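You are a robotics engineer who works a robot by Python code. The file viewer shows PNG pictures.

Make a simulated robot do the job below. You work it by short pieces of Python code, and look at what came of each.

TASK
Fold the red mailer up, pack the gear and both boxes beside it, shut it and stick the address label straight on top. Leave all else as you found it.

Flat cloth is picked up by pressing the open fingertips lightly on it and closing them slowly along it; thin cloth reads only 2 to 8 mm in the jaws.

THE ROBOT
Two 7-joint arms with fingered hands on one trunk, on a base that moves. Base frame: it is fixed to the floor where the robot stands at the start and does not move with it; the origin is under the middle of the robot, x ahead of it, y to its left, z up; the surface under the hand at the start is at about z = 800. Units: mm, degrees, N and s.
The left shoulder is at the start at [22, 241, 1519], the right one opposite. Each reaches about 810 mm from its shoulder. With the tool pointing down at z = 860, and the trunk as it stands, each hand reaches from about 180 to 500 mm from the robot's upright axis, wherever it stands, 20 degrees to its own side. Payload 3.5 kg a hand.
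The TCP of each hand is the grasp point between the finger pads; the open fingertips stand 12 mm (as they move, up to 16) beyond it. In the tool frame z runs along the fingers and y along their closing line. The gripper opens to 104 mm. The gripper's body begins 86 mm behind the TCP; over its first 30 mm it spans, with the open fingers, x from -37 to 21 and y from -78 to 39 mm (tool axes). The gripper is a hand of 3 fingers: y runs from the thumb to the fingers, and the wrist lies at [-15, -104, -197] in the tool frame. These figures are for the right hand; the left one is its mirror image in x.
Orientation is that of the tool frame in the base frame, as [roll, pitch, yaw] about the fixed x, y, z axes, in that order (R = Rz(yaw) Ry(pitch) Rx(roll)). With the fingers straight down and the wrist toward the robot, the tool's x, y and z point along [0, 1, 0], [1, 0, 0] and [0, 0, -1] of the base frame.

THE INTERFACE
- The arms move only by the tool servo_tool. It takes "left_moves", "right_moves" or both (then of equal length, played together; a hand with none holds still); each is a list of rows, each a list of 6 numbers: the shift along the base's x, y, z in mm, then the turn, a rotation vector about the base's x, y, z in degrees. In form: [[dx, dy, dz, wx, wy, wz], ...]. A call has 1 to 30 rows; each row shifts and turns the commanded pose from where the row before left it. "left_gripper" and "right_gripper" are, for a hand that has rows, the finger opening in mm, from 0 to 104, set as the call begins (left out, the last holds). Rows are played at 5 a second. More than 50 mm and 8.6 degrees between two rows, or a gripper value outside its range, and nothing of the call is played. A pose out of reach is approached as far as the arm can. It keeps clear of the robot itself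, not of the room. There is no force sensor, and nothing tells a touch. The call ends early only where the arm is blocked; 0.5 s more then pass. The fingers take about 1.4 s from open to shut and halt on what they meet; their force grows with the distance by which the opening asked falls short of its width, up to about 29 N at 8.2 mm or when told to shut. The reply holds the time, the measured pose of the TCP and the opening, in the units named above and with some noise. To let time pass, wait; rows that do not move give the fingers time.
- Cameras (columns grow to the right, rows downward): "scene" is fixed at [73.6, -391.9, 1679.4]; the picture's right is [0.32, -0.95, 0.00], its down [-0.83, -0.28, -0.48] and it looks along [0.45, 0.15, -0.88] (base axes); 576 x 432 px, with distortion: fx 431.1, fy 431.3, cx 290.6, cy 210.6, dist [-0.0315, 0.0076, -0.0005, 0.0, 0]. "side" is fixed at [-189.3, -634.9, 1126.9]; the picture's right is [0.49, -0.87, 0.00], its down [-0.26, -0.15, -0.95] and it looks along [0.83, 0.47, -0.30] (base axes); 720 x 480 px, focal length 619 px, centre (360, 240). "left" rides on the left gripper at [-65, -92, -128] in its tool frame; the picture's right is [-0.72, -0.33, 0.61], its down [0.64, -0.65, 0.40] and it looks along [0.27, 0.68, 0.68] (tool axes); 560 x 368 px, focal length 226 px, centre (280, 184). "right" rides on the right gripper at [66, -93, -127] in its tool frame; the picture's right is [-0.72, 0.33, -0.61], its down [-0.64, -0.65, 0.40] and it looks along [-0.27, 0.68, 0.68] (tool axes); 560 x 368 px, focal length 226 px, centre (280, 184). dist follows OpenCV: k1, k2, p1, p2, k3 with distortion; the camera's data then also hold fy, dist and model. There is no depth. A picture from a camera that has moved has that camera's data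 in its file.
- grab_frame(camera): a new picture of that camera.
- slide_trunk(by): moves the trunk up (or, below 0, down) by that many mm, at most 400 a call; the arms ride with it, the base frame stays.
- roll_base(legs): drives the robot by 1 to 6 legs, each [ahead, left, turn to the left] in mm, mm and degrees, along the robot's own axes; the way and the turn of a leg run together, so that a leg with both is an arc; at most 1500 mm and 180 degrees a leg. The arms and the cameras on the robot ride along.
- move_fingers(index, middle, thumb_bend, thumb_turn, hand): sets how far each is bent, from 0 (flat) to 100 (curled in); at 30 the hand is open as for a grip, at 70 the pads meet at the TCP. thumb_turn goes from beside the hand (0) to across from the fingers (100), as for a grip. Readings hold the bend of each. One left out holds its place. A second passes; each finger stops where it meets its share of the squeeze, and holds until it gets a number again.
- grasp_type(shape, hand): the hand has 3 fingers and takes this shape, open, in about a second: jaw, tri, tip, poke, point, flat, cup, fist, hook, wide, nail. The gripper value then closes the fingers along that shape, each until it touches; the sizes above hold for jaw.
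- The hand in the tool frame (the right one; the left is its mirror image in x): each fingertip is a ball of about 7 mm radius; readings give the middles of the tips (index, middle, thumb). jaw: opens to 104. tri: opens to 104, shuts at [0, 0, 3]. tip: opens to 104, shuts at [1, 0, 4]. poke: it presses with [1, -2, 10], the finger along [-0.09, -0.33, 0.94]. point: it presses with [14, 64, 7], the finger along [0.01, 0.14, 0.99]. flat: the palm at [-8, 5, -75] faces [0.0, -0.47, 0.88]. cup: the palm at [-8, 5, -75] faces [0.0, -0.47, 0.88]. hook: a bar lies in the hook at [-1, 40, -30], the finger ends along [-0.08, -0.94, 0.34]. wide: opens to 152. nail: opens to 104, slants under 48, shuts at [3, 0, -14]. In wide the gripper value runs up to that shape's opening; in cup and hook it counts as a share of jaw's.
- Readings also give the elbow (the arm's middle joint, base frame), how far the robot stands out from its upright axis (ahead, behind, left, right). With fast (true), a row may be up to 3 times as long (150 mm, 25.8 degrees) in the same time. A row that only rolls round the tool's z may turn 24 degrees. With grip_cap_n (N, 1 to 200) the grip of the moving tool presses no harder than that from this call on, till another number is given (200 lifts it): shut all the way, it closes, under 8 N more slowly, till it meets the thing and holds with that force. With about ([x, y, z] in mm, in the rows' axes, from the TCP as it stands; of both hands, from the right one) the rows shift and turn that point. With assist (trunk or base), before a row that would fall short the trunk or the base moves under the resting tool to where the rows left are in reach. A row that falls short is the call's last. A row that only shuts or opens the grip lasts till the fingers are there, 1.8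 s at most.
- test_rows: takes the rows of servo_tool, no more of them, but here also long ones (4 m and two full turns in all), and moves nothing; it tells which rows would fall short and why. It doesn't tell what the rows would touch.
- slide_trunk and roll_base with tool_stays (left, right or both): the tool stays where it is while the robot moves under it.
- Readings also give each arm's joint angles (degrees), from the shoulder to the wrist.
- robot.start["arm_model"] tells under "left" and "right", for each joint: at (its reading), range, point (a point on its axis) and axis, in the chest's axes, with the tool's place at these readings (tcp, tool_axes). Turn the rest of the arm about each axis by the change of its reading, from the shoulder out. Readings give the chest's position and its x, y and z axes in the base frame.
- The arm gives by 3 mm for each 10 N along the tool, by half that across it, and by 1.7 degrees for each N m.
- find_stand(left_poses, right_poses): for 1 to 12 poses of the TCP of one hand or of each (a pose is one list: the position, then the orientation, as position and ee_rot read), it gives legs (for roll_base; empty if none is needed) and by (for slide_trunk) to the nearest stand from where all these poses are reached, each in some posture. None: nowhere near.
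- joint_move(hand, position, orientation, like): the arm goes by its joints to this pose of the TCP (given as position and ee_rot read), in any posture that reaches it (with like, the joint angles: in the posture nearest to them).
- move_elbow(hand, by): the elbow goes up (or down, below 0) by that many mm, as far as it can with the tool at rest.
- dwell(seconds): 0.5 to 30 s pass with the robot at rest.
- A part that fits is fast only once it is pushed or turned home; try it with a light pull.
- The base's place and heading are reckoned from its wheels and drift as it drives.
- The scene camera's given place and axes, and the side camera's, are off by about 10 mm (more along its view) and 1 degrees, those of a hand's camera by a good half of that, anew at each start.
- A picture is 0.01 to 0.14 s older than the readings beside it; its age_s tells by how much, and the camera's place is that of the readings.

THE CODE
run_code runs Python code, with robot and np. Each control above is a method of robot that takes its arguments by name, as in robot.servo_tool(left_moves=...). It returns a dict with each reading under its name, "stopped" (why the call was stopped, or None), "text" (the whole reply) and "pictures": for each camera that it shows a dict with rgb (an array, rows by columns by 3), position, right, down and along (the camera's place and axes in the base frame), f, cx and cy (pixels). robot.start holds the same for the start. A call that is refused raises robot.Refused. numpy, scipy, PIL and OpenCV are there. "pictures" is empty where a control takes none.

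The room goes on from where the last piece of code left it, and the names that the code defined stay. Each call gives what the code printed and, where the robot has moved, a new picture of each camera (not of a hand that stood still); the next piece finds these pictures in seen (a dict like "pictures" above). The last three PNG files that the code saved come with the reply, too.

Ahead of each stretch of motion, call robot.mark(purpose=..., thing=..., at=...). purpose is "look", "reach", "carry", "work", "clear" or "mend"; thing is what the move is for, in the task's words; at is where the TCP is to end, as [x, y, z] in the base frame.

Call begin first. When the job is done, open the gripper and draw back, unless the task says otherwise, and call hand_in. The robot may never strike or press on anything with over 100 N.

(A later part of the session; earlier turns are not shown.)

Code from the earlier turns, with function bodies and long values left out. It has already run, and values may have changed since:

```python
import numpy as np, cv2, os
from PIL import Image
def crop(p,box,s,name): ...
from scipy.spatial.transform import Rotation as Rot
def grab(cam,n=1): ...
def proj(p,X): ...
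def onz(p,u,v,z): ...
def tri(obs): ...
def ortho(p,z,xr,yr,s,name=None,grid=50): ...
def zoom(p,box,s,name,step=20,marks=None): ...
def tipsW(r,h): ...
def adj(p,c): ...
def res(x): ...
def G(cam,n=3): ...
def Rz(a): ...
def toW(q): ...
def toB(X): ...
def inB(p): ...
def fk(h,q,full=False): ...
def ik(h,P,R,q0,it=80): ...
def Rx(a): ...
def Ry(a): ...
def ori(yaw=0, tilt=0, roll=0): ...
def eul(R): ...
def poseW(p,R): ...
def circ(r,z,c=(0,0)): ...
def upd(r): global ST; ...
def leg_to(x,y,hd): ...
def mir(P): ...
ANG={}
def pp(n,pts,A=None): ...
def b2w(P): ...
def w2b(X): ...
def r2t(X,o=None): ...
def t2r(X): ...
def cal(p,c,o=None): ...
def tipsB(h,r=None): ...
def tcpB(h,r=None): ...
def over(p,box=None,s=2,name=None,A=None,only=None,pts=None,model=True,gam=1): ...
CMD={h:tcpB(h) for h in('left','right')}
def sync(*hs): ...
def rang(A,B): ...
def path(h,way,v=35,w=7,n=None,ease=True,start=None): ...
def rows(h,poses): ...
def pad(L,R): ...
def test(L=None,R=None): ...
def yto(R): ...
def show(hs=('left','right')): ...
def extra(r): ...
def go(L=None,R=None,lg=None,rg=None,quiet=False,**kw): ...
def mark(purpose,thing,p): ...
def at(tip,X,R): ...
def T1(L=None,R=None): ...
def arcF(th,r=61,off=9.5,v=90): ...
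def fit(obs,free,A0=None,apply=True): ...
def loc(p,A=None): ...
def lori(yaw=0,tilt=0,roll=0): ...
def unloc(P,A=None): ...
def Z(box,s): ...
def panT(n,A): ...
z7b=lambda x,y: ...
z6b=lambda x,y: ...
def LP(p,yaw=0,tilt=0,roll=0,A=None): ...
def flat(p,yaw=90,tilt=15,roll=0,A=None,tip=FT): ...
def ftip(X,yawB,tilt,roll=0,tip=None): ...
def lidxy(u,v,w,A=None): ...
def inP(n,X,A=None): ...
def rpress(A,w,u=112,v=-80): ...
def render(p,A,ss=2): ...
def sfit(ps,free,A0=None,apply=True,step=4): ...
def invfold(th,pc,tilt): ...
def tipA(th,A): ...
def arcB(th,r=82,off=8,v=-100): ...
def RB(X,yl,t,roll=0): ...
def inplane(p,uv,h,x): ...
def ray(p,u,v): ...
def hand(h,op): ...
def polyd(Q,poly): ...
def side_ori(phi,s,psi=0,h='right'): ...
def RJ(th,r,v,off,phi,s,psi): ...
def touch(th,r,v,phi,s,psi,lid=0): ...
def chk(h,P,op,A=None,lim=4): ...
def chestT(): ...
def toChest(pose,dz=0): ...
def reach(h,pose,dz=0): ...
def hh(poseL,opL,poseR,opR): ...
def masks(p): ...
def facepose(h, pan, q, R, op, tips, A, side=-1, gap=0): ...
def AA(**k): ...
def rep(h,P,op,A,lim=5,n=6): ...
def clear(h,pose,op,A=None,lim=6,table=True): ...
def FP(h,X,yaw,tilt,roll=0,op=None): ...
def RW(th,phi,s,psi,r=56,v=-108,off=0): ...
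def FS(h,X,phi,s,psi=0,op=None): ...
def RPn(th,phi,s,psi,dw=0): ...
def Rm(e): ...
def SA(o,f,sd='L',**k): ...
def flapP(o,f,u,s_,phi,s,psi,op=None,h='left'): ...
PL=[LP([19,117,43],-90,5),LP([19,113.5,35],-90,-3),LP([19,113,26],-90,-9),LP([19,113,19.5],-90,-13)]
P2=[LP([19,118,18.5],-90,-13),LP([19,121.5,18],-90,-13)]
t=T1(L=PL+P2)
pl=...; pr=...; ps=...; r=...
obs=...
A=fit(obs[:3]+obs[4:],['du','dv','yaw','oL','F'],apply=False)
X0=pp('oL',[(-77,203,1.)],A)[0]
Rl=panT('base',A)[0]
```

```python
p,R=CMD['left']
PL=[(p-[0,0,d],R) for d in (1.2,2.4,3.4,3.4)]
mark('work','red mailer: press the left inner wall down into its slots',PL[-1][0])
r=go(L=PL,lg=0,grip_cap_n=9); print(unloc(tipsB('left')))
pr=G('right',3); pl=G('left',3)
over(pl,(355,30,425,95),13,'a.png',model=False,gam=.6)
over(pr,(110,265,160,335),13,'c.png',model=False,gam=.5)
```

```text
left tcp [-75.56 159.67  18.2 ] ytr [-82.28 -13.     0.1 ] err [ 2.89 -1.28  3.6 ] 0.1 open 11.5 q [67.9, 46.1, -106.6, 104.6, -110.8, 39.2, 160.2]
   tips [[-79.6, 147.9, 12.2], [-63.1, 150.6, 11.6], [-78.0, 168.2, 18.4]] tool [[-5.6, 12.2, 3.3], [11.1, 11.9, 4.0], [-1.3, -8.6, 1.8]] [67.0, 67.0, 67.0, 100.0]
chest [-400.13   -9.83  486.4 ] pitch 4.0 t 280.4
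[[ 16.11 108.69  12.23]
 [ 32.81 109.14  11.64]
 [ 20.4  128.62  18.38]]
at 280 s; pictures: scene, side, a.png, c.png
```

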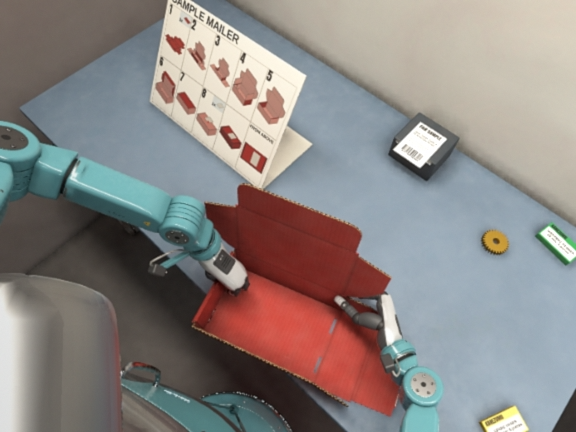

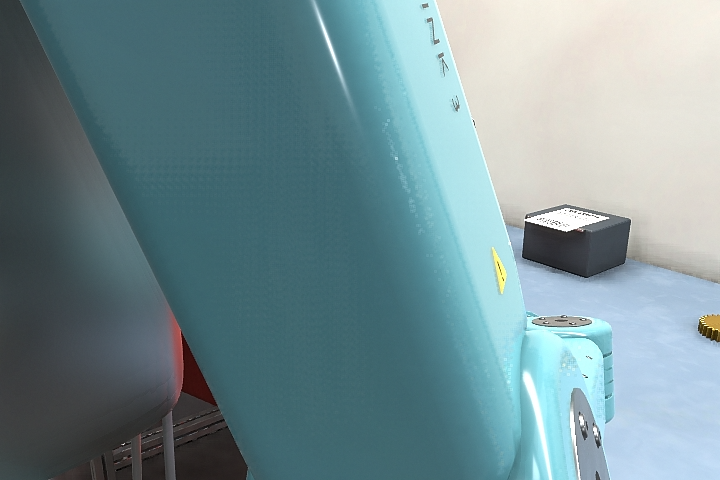

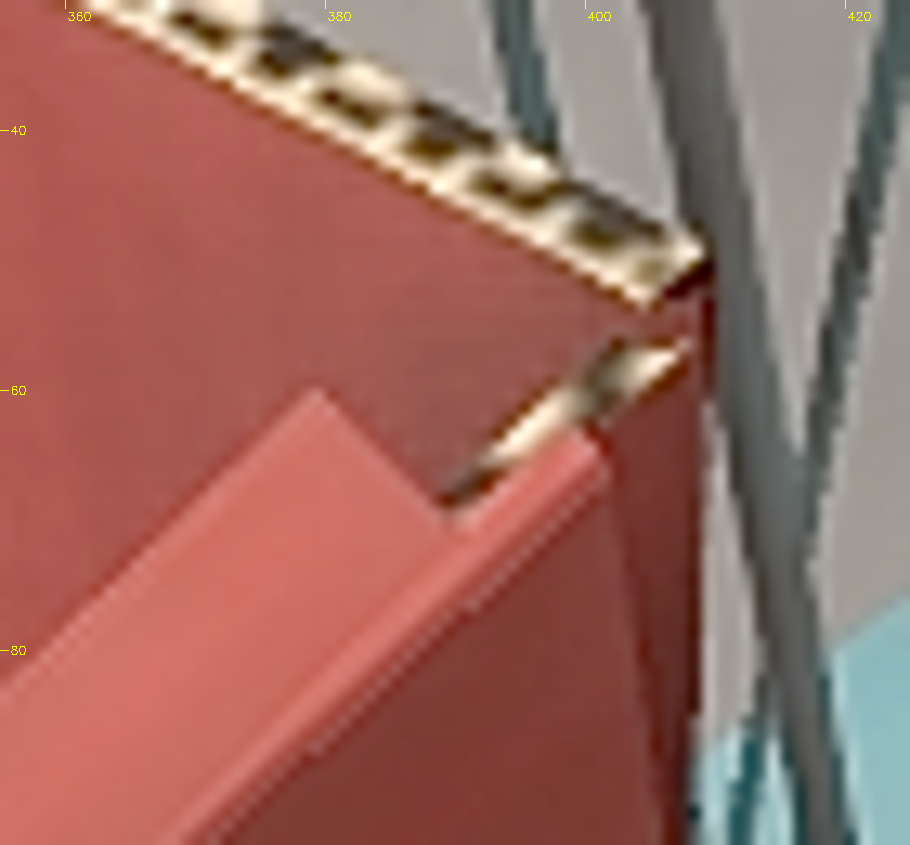

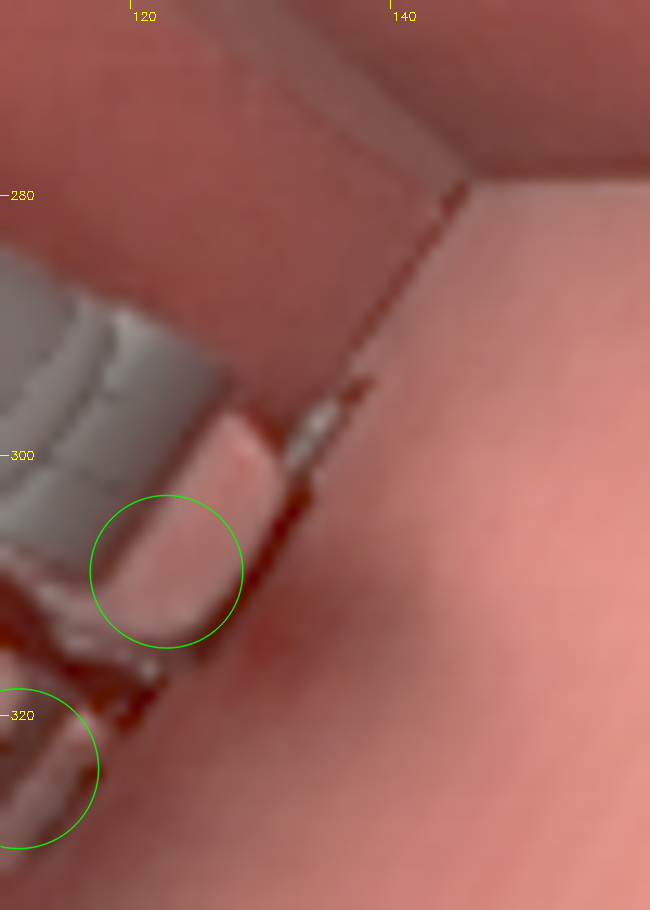

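```python
p,R=CMD['left']
PL=[(p+[0,0,d],R) for d in (2,4,6)]
mark('clear','red mailer: left side wall',PL[-1][0])
r=go(L=PL,lg=36,grip_cap_n=200); print(unloc(tipsB('left'))); show(['right'])
pr=G('right',3); pl=G('left',3); ps=G('scene',3)
over(pl,(200,20,480,300),3.6,'a.png',model=False,gam=.6)
over(pr,(60,220,180,350),8,'c.png',model=False,gam=.5); over(ps,(170,230,270,345),9,'b.png',model=False,gam=.7)
```

```text
left tcp [-76.25 160.02  21.7 ] ytr [-82.18 -13.2    0.1 ] err [ 2.2  -0.94  1.1 ] 0.25 open 33.3 q [68.3, 46.4, -106.4, 105.2, -110.6, 39.9, 160.4]
   tips [[-78.2, 134.2, 11.7], [-62.8, 136.2, 11.9], [-80.1, 182.5, 24.4]] tool [[-5.4, 26.9, 4.0], [10.1, 27.0, 3.8], [-0.8, -22.8, 2.6]] [55.0, 55.0, 58.0, 100.0]
chest [-399.91   -9.88  486.3 ] pitch 4.0 t 281.5
[[ 15.71  94.99  11.65]
 [ 31.21  94.88  11.85]
 [ 20.21 143.07  24.37]]
right tcp [ 22.27 -66.06  59.6 ] ytr [ 4.32 -1.7  71.37] err [-1.53 -0.91  3.01] 0.57 open 0.2 q [9.9, 18.8, -22.6, 78.3, 100.8, -37.2, -10.6]
   tips [[25.9, -59.8, 65.3], [26.1, -66.2, 47.9], [13.7, -64.3, 60.4]] tool [[7.4, 3.9, 3.8], [-11.1, 4.2, 3.3], [1.3, -8.4, 2.1]] [69.0, 71.0, 69.0, 100.0]
chest [-399.91   -9.88  486.3 ] pitch 4.0 t 281.5
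at 282 s; pictures: scene, left, side, a.png, c.png, b.png
```

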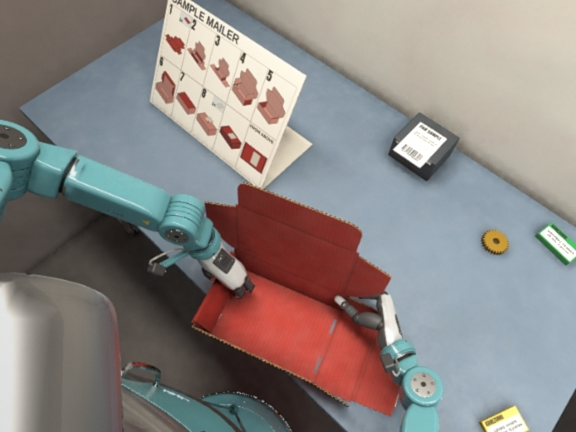

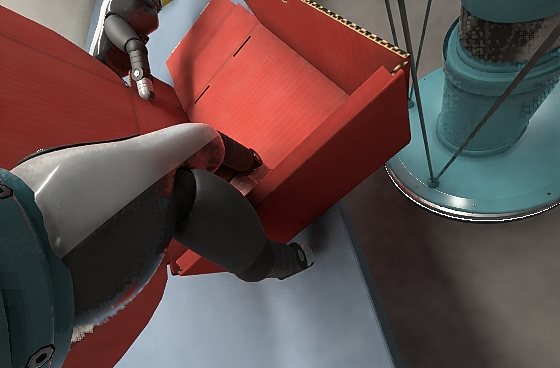

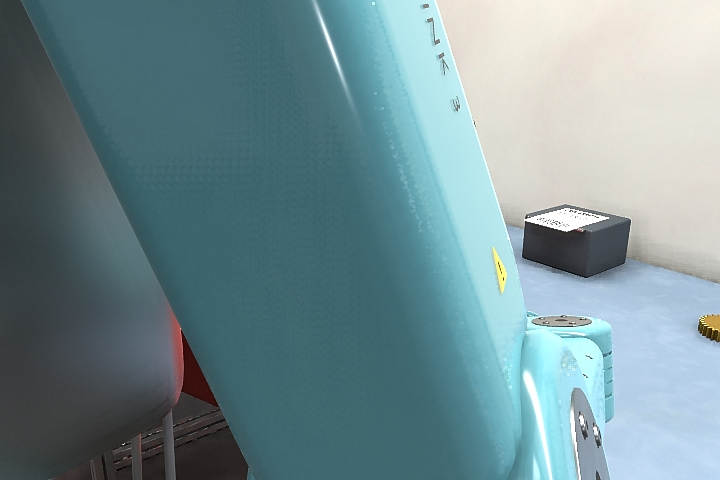

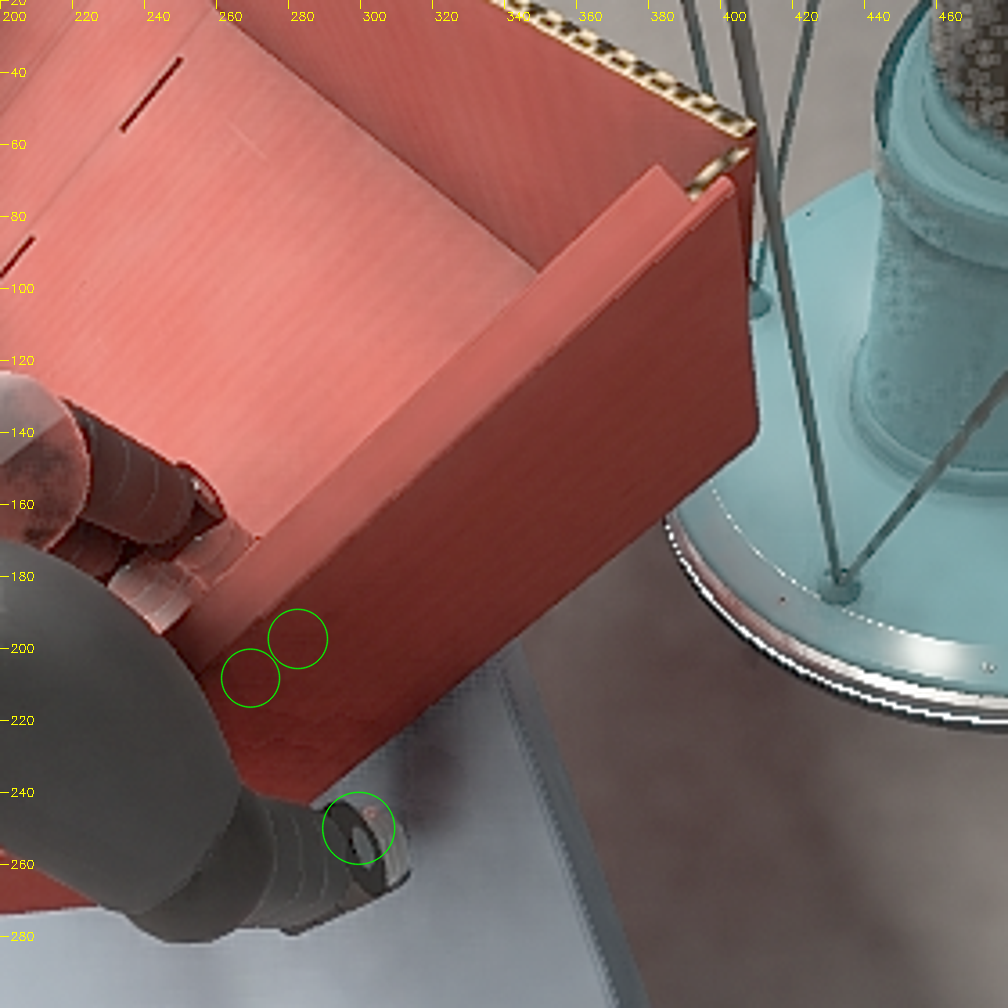

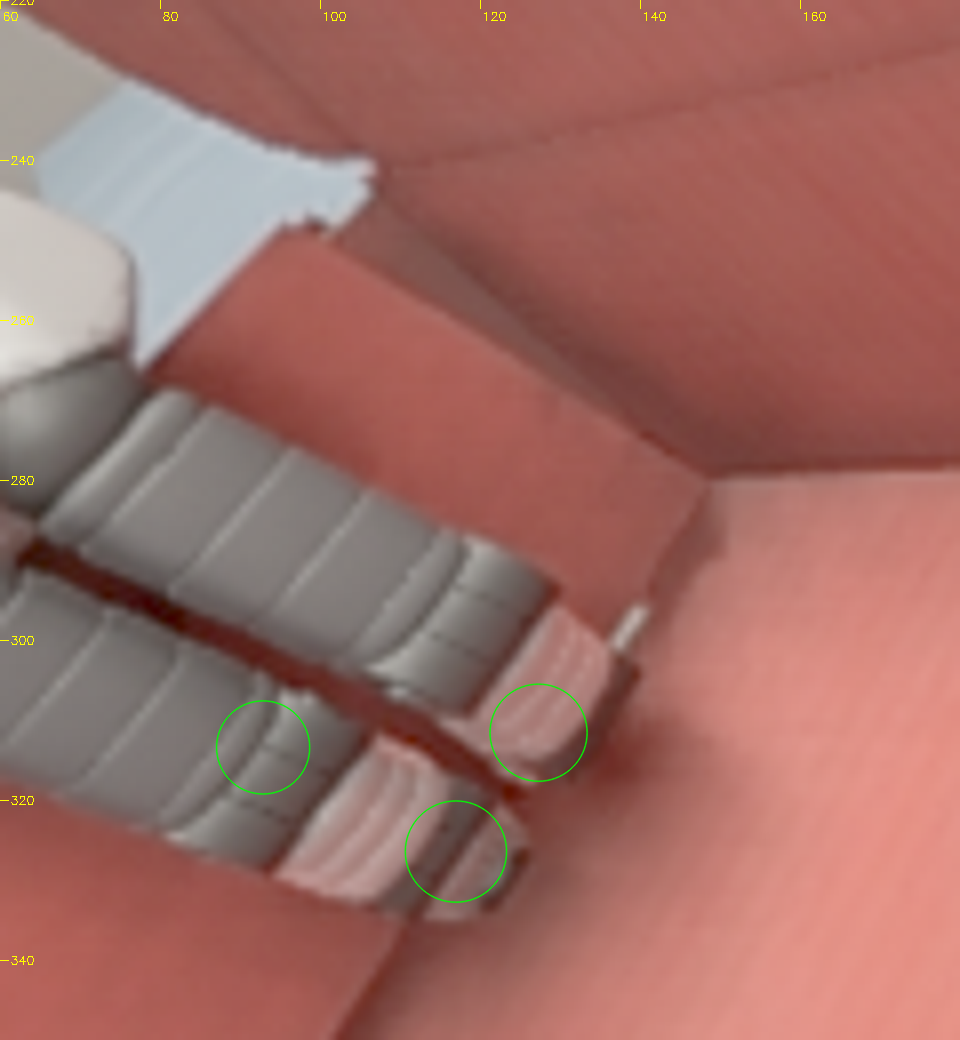

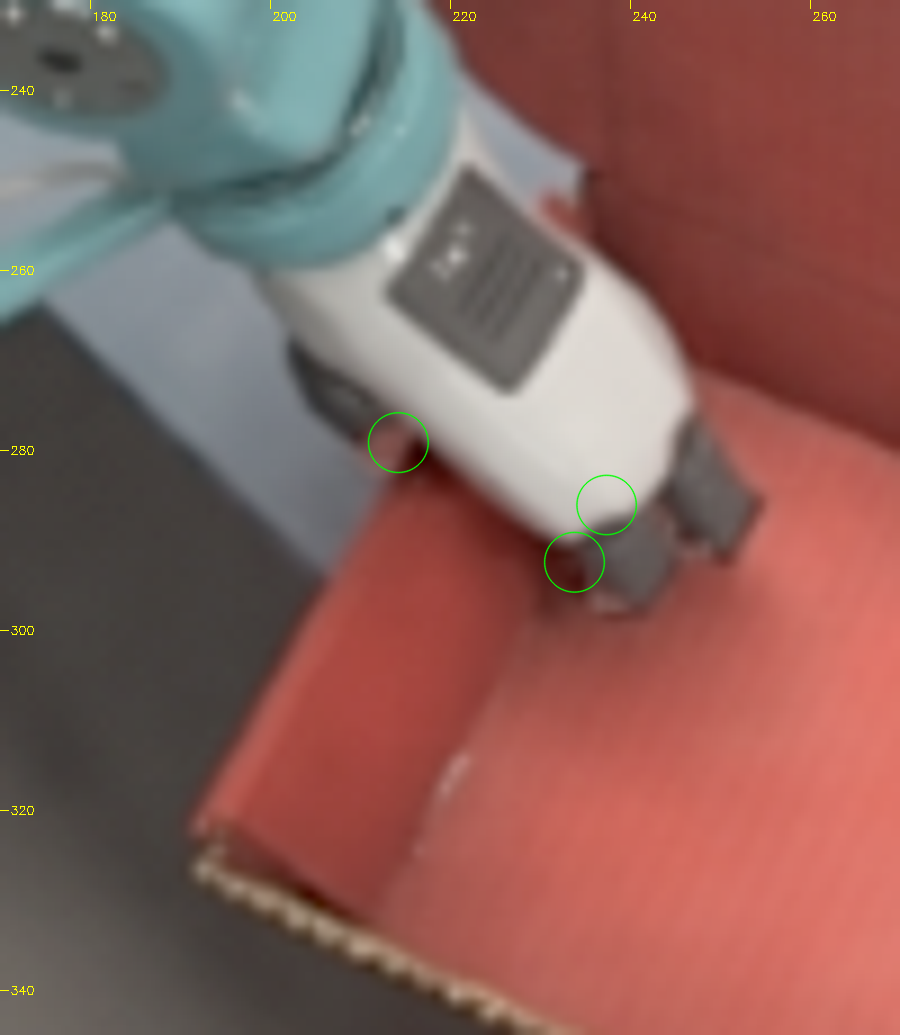

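```python
ANG.update(du=-82,dv=34,yaw=9,oL=88,sL=60,iL=105,eBL=92,eFL=92)
sfit([ps,pr,pl],['du','dv','yaw','B','lid'],step=2)
over(ps,(150,170,420,430),4,'a.png',gam=.7); Image.fromarray(np.vstack([over(pl,None,1.7,gam=.6),over(pr,None,1.7,gam=.6)])).save('c.png')
print(unloc(tipsB('left')),unloc(tipsB('right')))
PLg=LP([12,123,33],-90,-8,18); rep('left',PLg,12,ANG,lim=8)
TT=np.array([0,-8,3.])
PRp=at(TT,loc([52,120,88.5]),lori(90,25,-10)); print(clear('right',PRp,0,lim=15),hh(PLg,12,PRp,0),hh(PLg,12,(PRp[0]-[0,0,5],PRp[1]),0))
print(T1(L=[PLg],R=[CMD['right']]),T1(L=[PLg]*4,R=[RW(85,80,20,2,58,-215),LP([40,-170,120],45,0,25),LP([45,-20,130],85,15,-6),PRp]))
```

```text
{'du': -81.8, 'dv': 34.3, 'yaw': 9.1, 'B': 84.0, 'lid': -2.0} cost 950 -> 802
[[ 19.45  98.15  11.65]
 [ 34.94  97.64  11.85]
 [ 25.16 146.09  24.37]] [[  91.31 -109.97   65.28]
 [  90.56 -116.31   47.91]
 [  78.61 -112.47   60.41]]
   [ 12. 123.  33.] reach 341 {'i-iL': -7.2, 'mT-iL': -6.3, 'm-iL': -5.0, 'iT-iL': -4.1, 'tT-oL': 1.3, 'iT-eBL': 1.9} 
{'tT-iL': 0.6, 'tT-sL': 0.7, 't-iL': 5.9, 'tT-eBL': 5.9, 't-sL': 6.2, 'tT-oL': 6.6, 'iT-sL': 7.6, 'iT-iL': 8.3, 'iT-oL': 8.3, 'mT-sL': 9.2, 'mT-iL': 9.7, 't-eBL': 10.2, 'mT-oL': 10.6, 't-oL': 12.4, 'i-sL': 12.8, 'i-iL': 13.3, 'iT-eBL': 13.9, 'i-oL': 14.3, 'm-sL': 14.7} ('palm/i', 9.7) ('palm/i', 8.7)
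every row is in reach every row is in reach
at 282 s; pictures: scene, side, a.png, c.png
```

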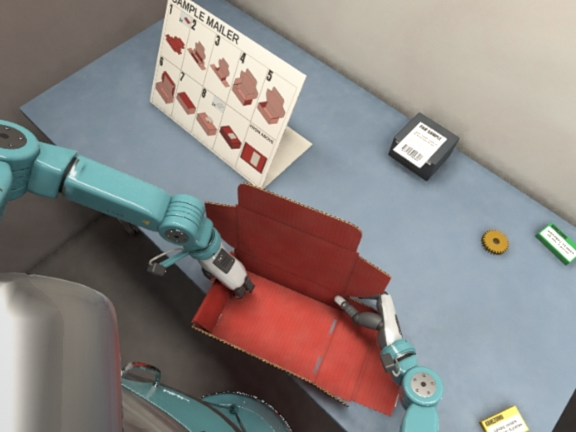

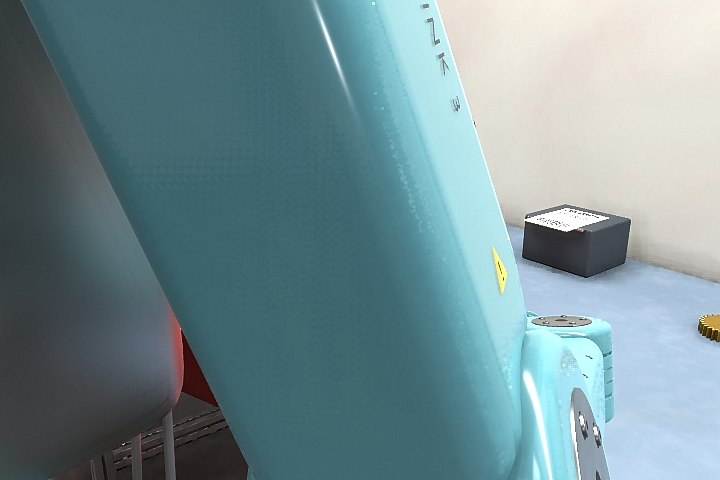

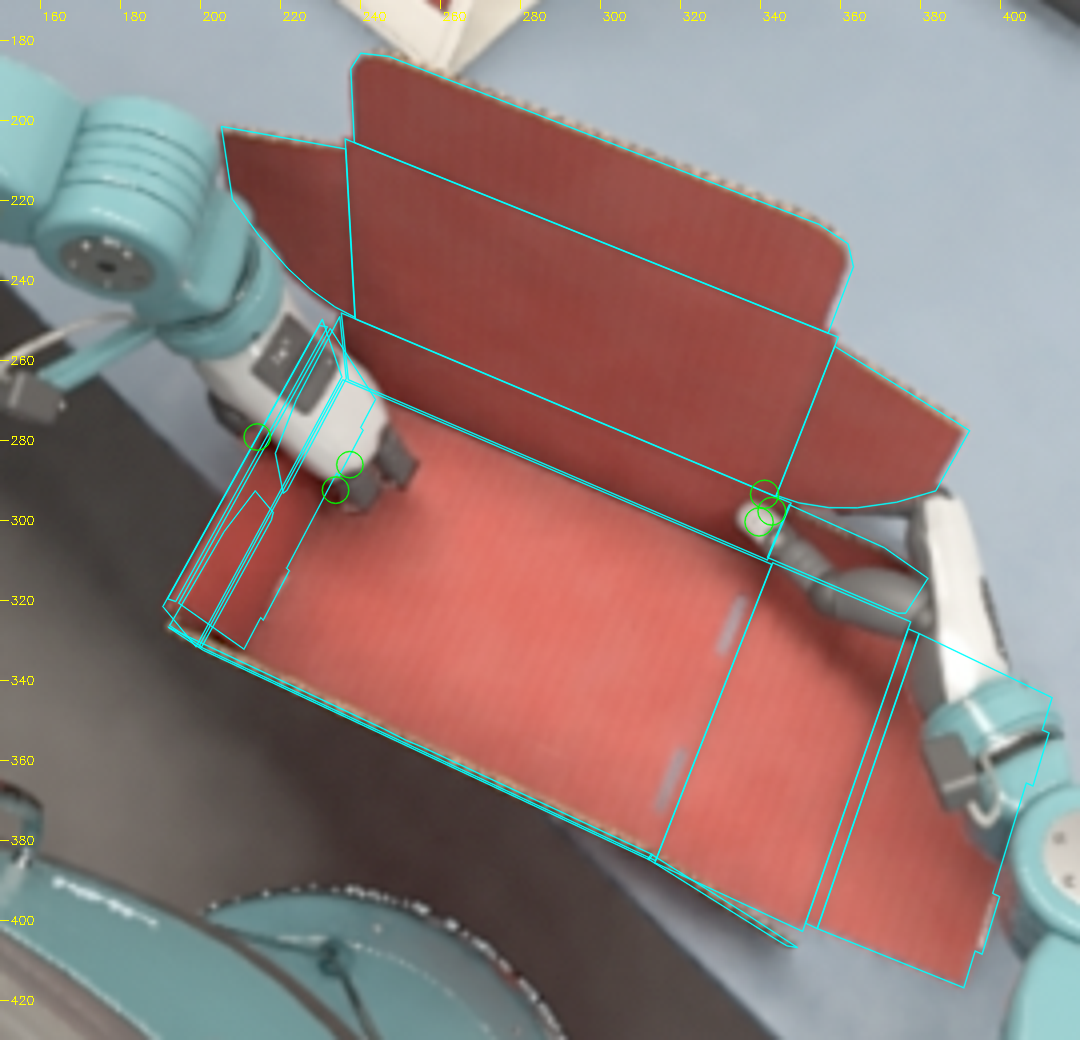

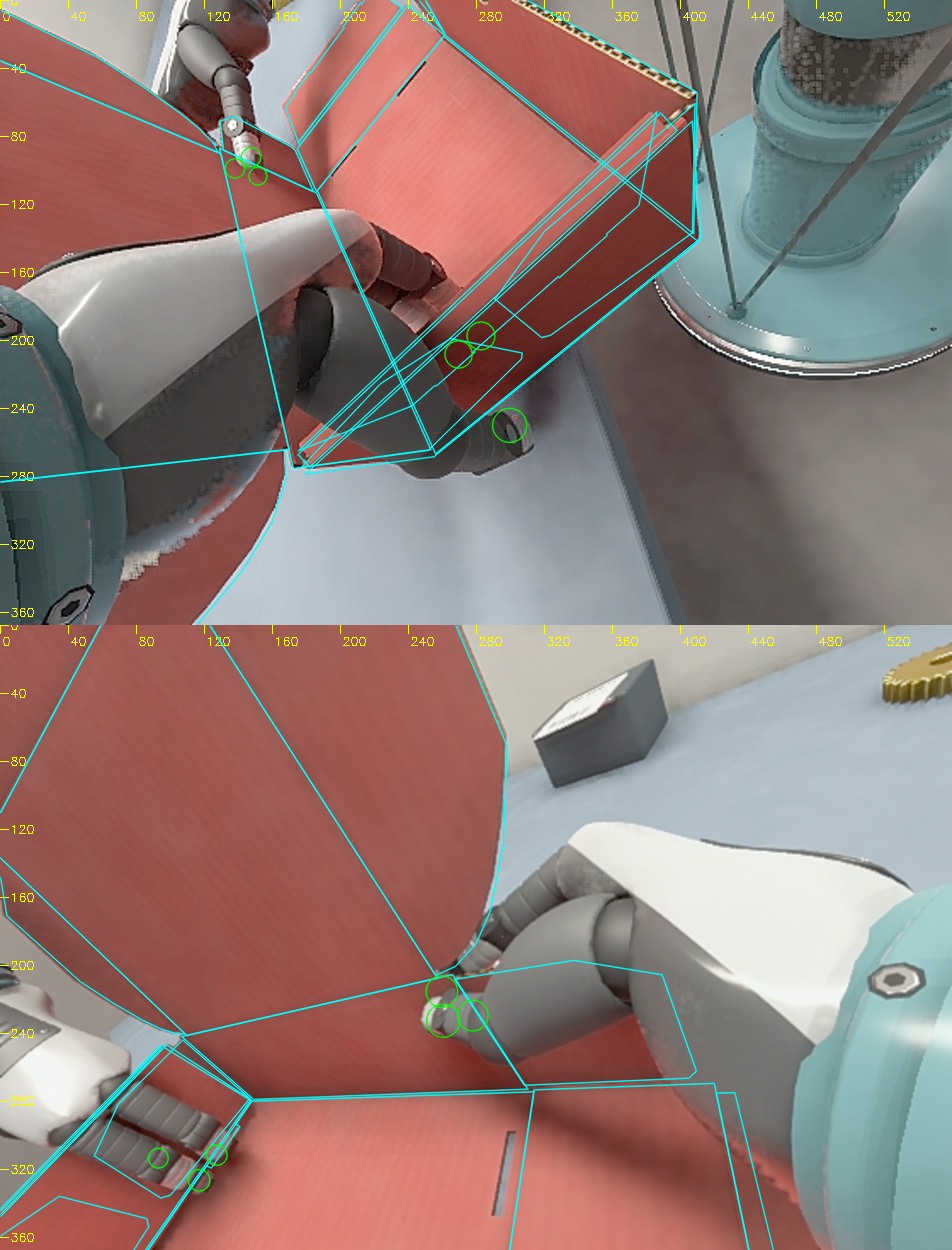

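```python
def about(pose,X,axis,deg):
    Rr=Rot.from_rotvec(np.array(axis,float)*np.radians(deg)).as_matrix(); return (X+Rr@(pose[0]-X),Rr@pose[1])
hx=loc([80,0,1]); ax=Rz(ANG['yaw'])@np.array([0,-1.,0])
PR=[about(CMD['right'],hx,ax,d) for d in (1,2.5,4,5,5)]
PL=path('left',[LP([16,114,30],-90,-10,8),LP([11,108,36],-90,-8,18)],n=5)
P2=[LP([11,v,35],-90,-8,18) for v in (112,117,121,122,122)]
t=T1(L=PL+P2,R=PR); print(t)
if 'every row' in t:
    mark('work','red mailer: hold the left inner wall against the ears',P2[-1][0])
    go(L=PL,R=PR,quiet=True); print(unloc(tipsB('left')))
    pl1=G('left',2)
    go(L=P2,lg=0,grip_cap_n=16); show(['right']); print(unloc(tipsB('left')))
    pr=G('right',3); pl=G('left',3); ps=G('scene',3)
    Image.fromarray(np.hstack([over(pl1,(250,0,480,260),3,model=False,gam=.6),over(pl,(250,0,480,260),3,model=False,gam=.6)])).save('a.png')
    over(pr,(60,220,180,350),8,'c.png',model=False,gam=.5); over(ps,(170,230,270,345),9,'b.png',model=False,gam=.7)
```

```text
every row is in reach
[[  6.8   81.84  28.15]
 [ 22.94  82.3   32.61]
 [ 11.34 133.37  37.88]]
left tcp [-87.63 156.42  34.  ] ytr [-80.9   -8.2   17.69] err [ 2.65 -0.03 -1.  ] 0.37 open 25.6 q [40.6, 54.5, -80.8, 120.1, -145.4, 44.4, 166.0]
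   tips [[-89.2, 138.0, 27.3], [-73.4, 141.5, 31.8], [-90.2, 170.0, 34.9]] tool [[-5.5, 18.7, 2.5], [11.2, 17.1, 3.3], [-0.7, -13.8, 0.9]] [62.0, 63.0, 61.0, 100.0]
chest [-399.72   -9.84  486.4 ] pitch 4.0 t 284.7
right tcp [ 18.66 -64.65  60.5 ] ytr [ 4.53  3.25 71.58] err [-0.33  1.27  3.39] 0.29 open 0.2 q [7.9, 16.6, -19.4, 77.5, 104.3, -39.0, -20.3]
   tips [[21.7, -58.4, 66.5], [23.1, -64.6, 50.9], [10.1, -62.9, 60.6]] tool [[7.4, 3.9, 3.8], [-9.4, 3.9, 2.8], [1.3, -8.4, 2.1]] [69.0, 71.0, 69.0, 100.0]
chest [-399.72   -9.84  486.4 ] pitch 4.0 t 284.7
[[  9.12 103.62  27.32]
 [ 25.28 104.58  31.82]
 [ 13.23 135.36  34.91]]
at 285 s; pictures: scene, right, left, side, a.png, c.png, b.png
```

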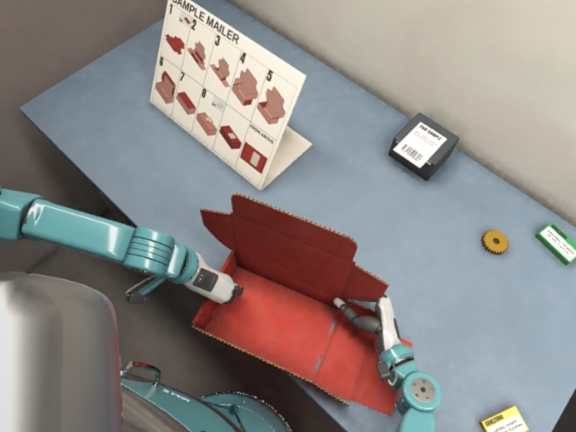

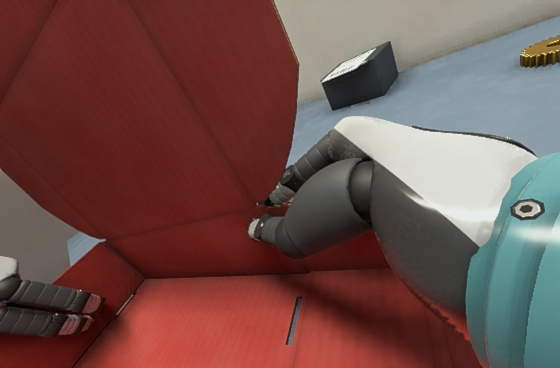

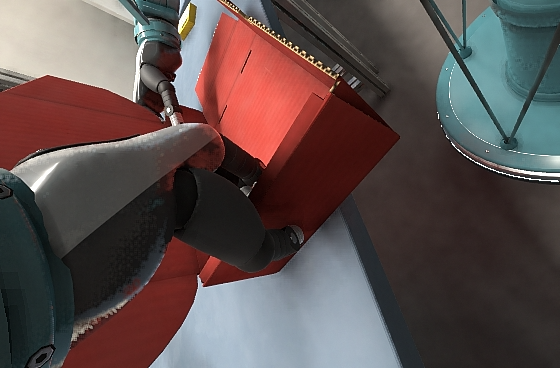

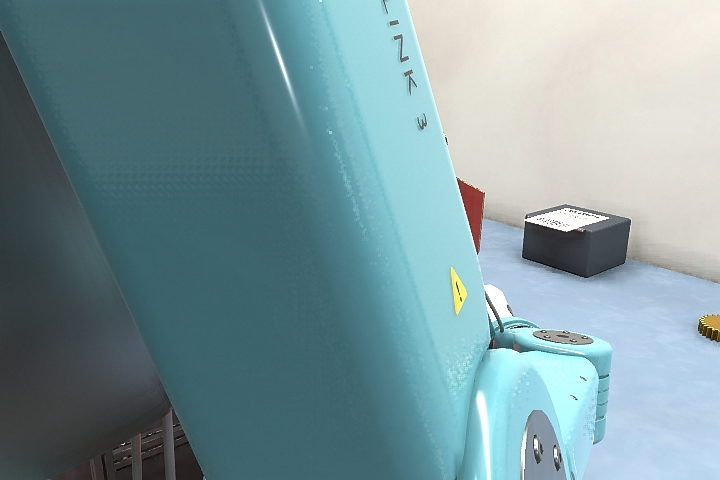

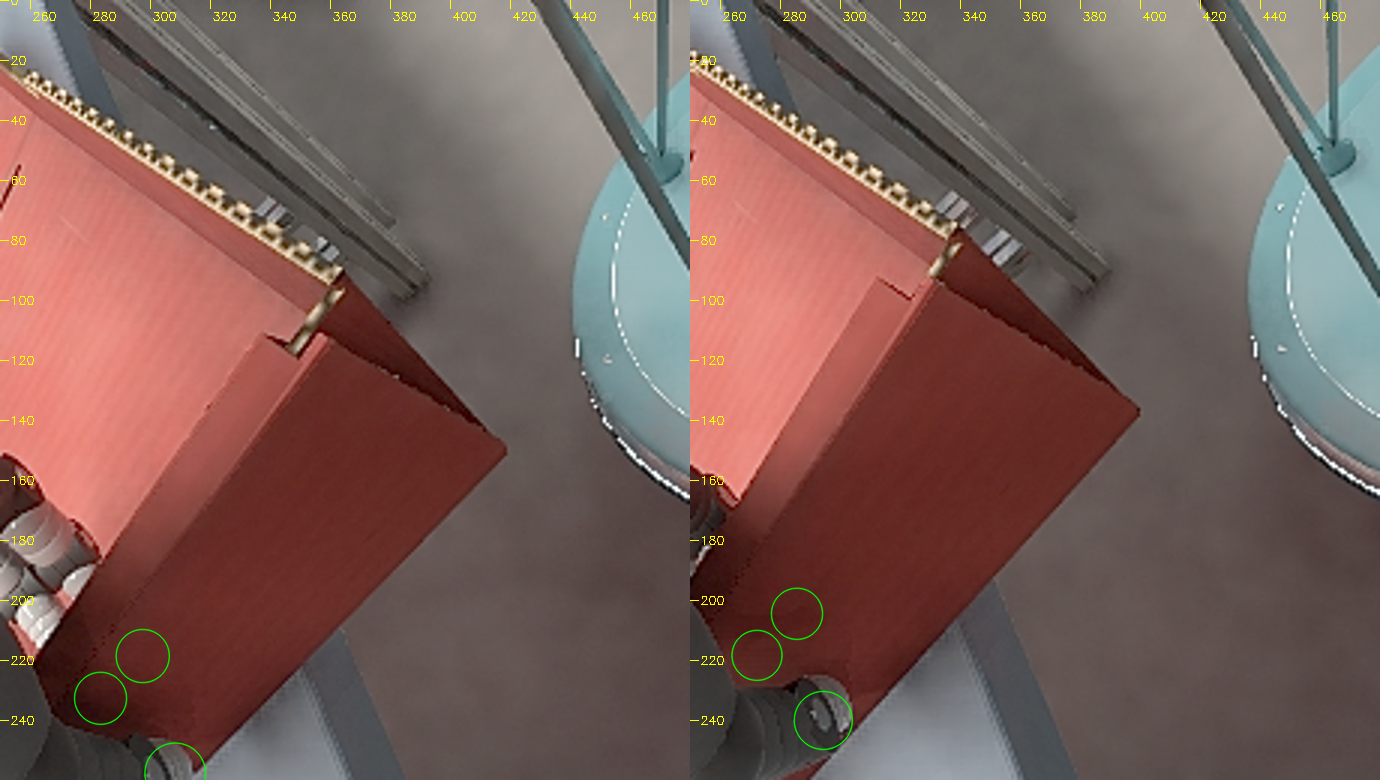

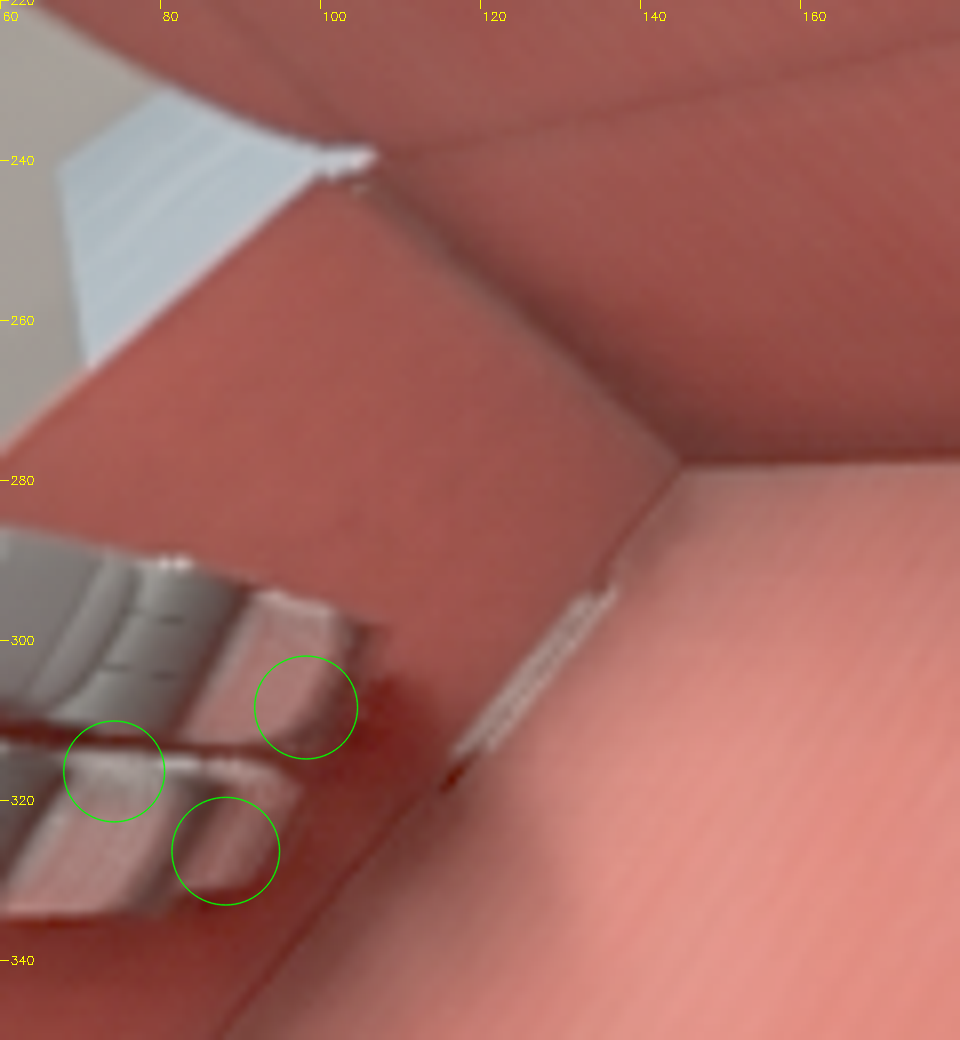

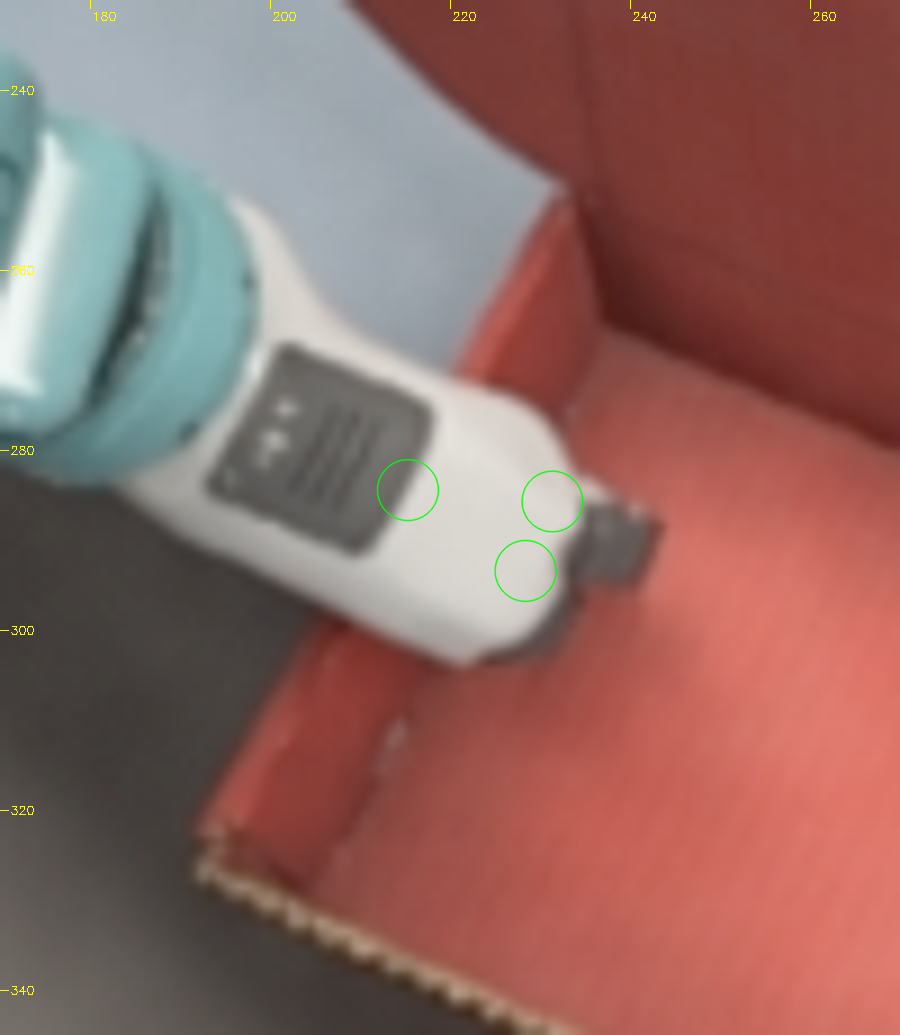

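```python
upd(robot.dwell(seconds=.5)); show(); print(unloc(tipsB('left')))
pr=G('right',4); pl=G('left',4); ps=G('scene',3)
over(pl,(295,60,365,130),13,'a.png',model=False,gam=.6)
over(pr,(90,230,160,335),9,'c.png',model=False,gam=.5); over(ps,(170,230,270,345),9,'b.png',model=False,gam=.7)
X0=pp('oL',[(-77,203,1.)],AA(oL=90))[0]; Rl=panT('base',ANG)[0]
print('start',proj(pl,b2w(X0)))
for tl in (-15,0,15,30,45):
    d=Rl@np.array([0,-np.cos(np.radians(tl)),np.sin(np.radians(tl))]); a,b=proj(pl,b2w(np.array([X0,X0+6*d])))
    print(tl,(b-a).round(1),round(np.degrees(np.arctan2(*(a-b)[::-1])),1))
```

```text
left tcp [-88.65 156.39  34.8 ] ytr [-81.    -8.2   17.69] err [ 1.64 -0.06 -0.2 ] 0.38 open 13.4 q [40.6, 54.6, -80.9, 120.1, -145.4, 44.3, 165.9]
   tips [[-91.4, 145.6, 28.1], [-76.1, 147.5, 33.5], [-90.5, 164.6, 34.7]] tool [[-5.8, 11.1, 3.6], [10.6, 10.8, 3.1], [-0.9, -8.3, 1.1]] [69.0, 68.0, 66.0, 100.0]
right tcp [ 19.16 -64.63  59.8 ] ytr [ 4.43  3.27 71.48] err [0.18 1.29 2.69] 0.31 open 0.2 q [8.0, 16.7, -19.4, 77.5, 104.3, -39.0, -20.3]
   tips [[22.3, -58.4, 65.8], [23.9, -65.7, 48.9], [10.6, -62.9, 59.9]] tool [[7.4, 3.9, 3.8], [-11.0, 4.0, 2.2], [1.3, -8.4, 2.1]] [69.0, 71.0, 69.0, 100.0]
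chest [-399.78   -9.54  486.4 ] pitch 4.0 t 285.9
[[  8.15 111.45  28.08]
 [ 23.62 110.92  33.52]
 [ 12.1  130.09  34.68]]
start [[325.35 102.99]]
-15 [-4.8 -4.7] 44.3
0 [-7.2 -6.1] 40.1
15 [-9.2 -7.1] 37.7
30 [-10.6  -7.7] 35.9
45 [-11.3  -7.7] 34.3
at 286 s; pictures: scene, left, side, a.png, c.png, b.png
```

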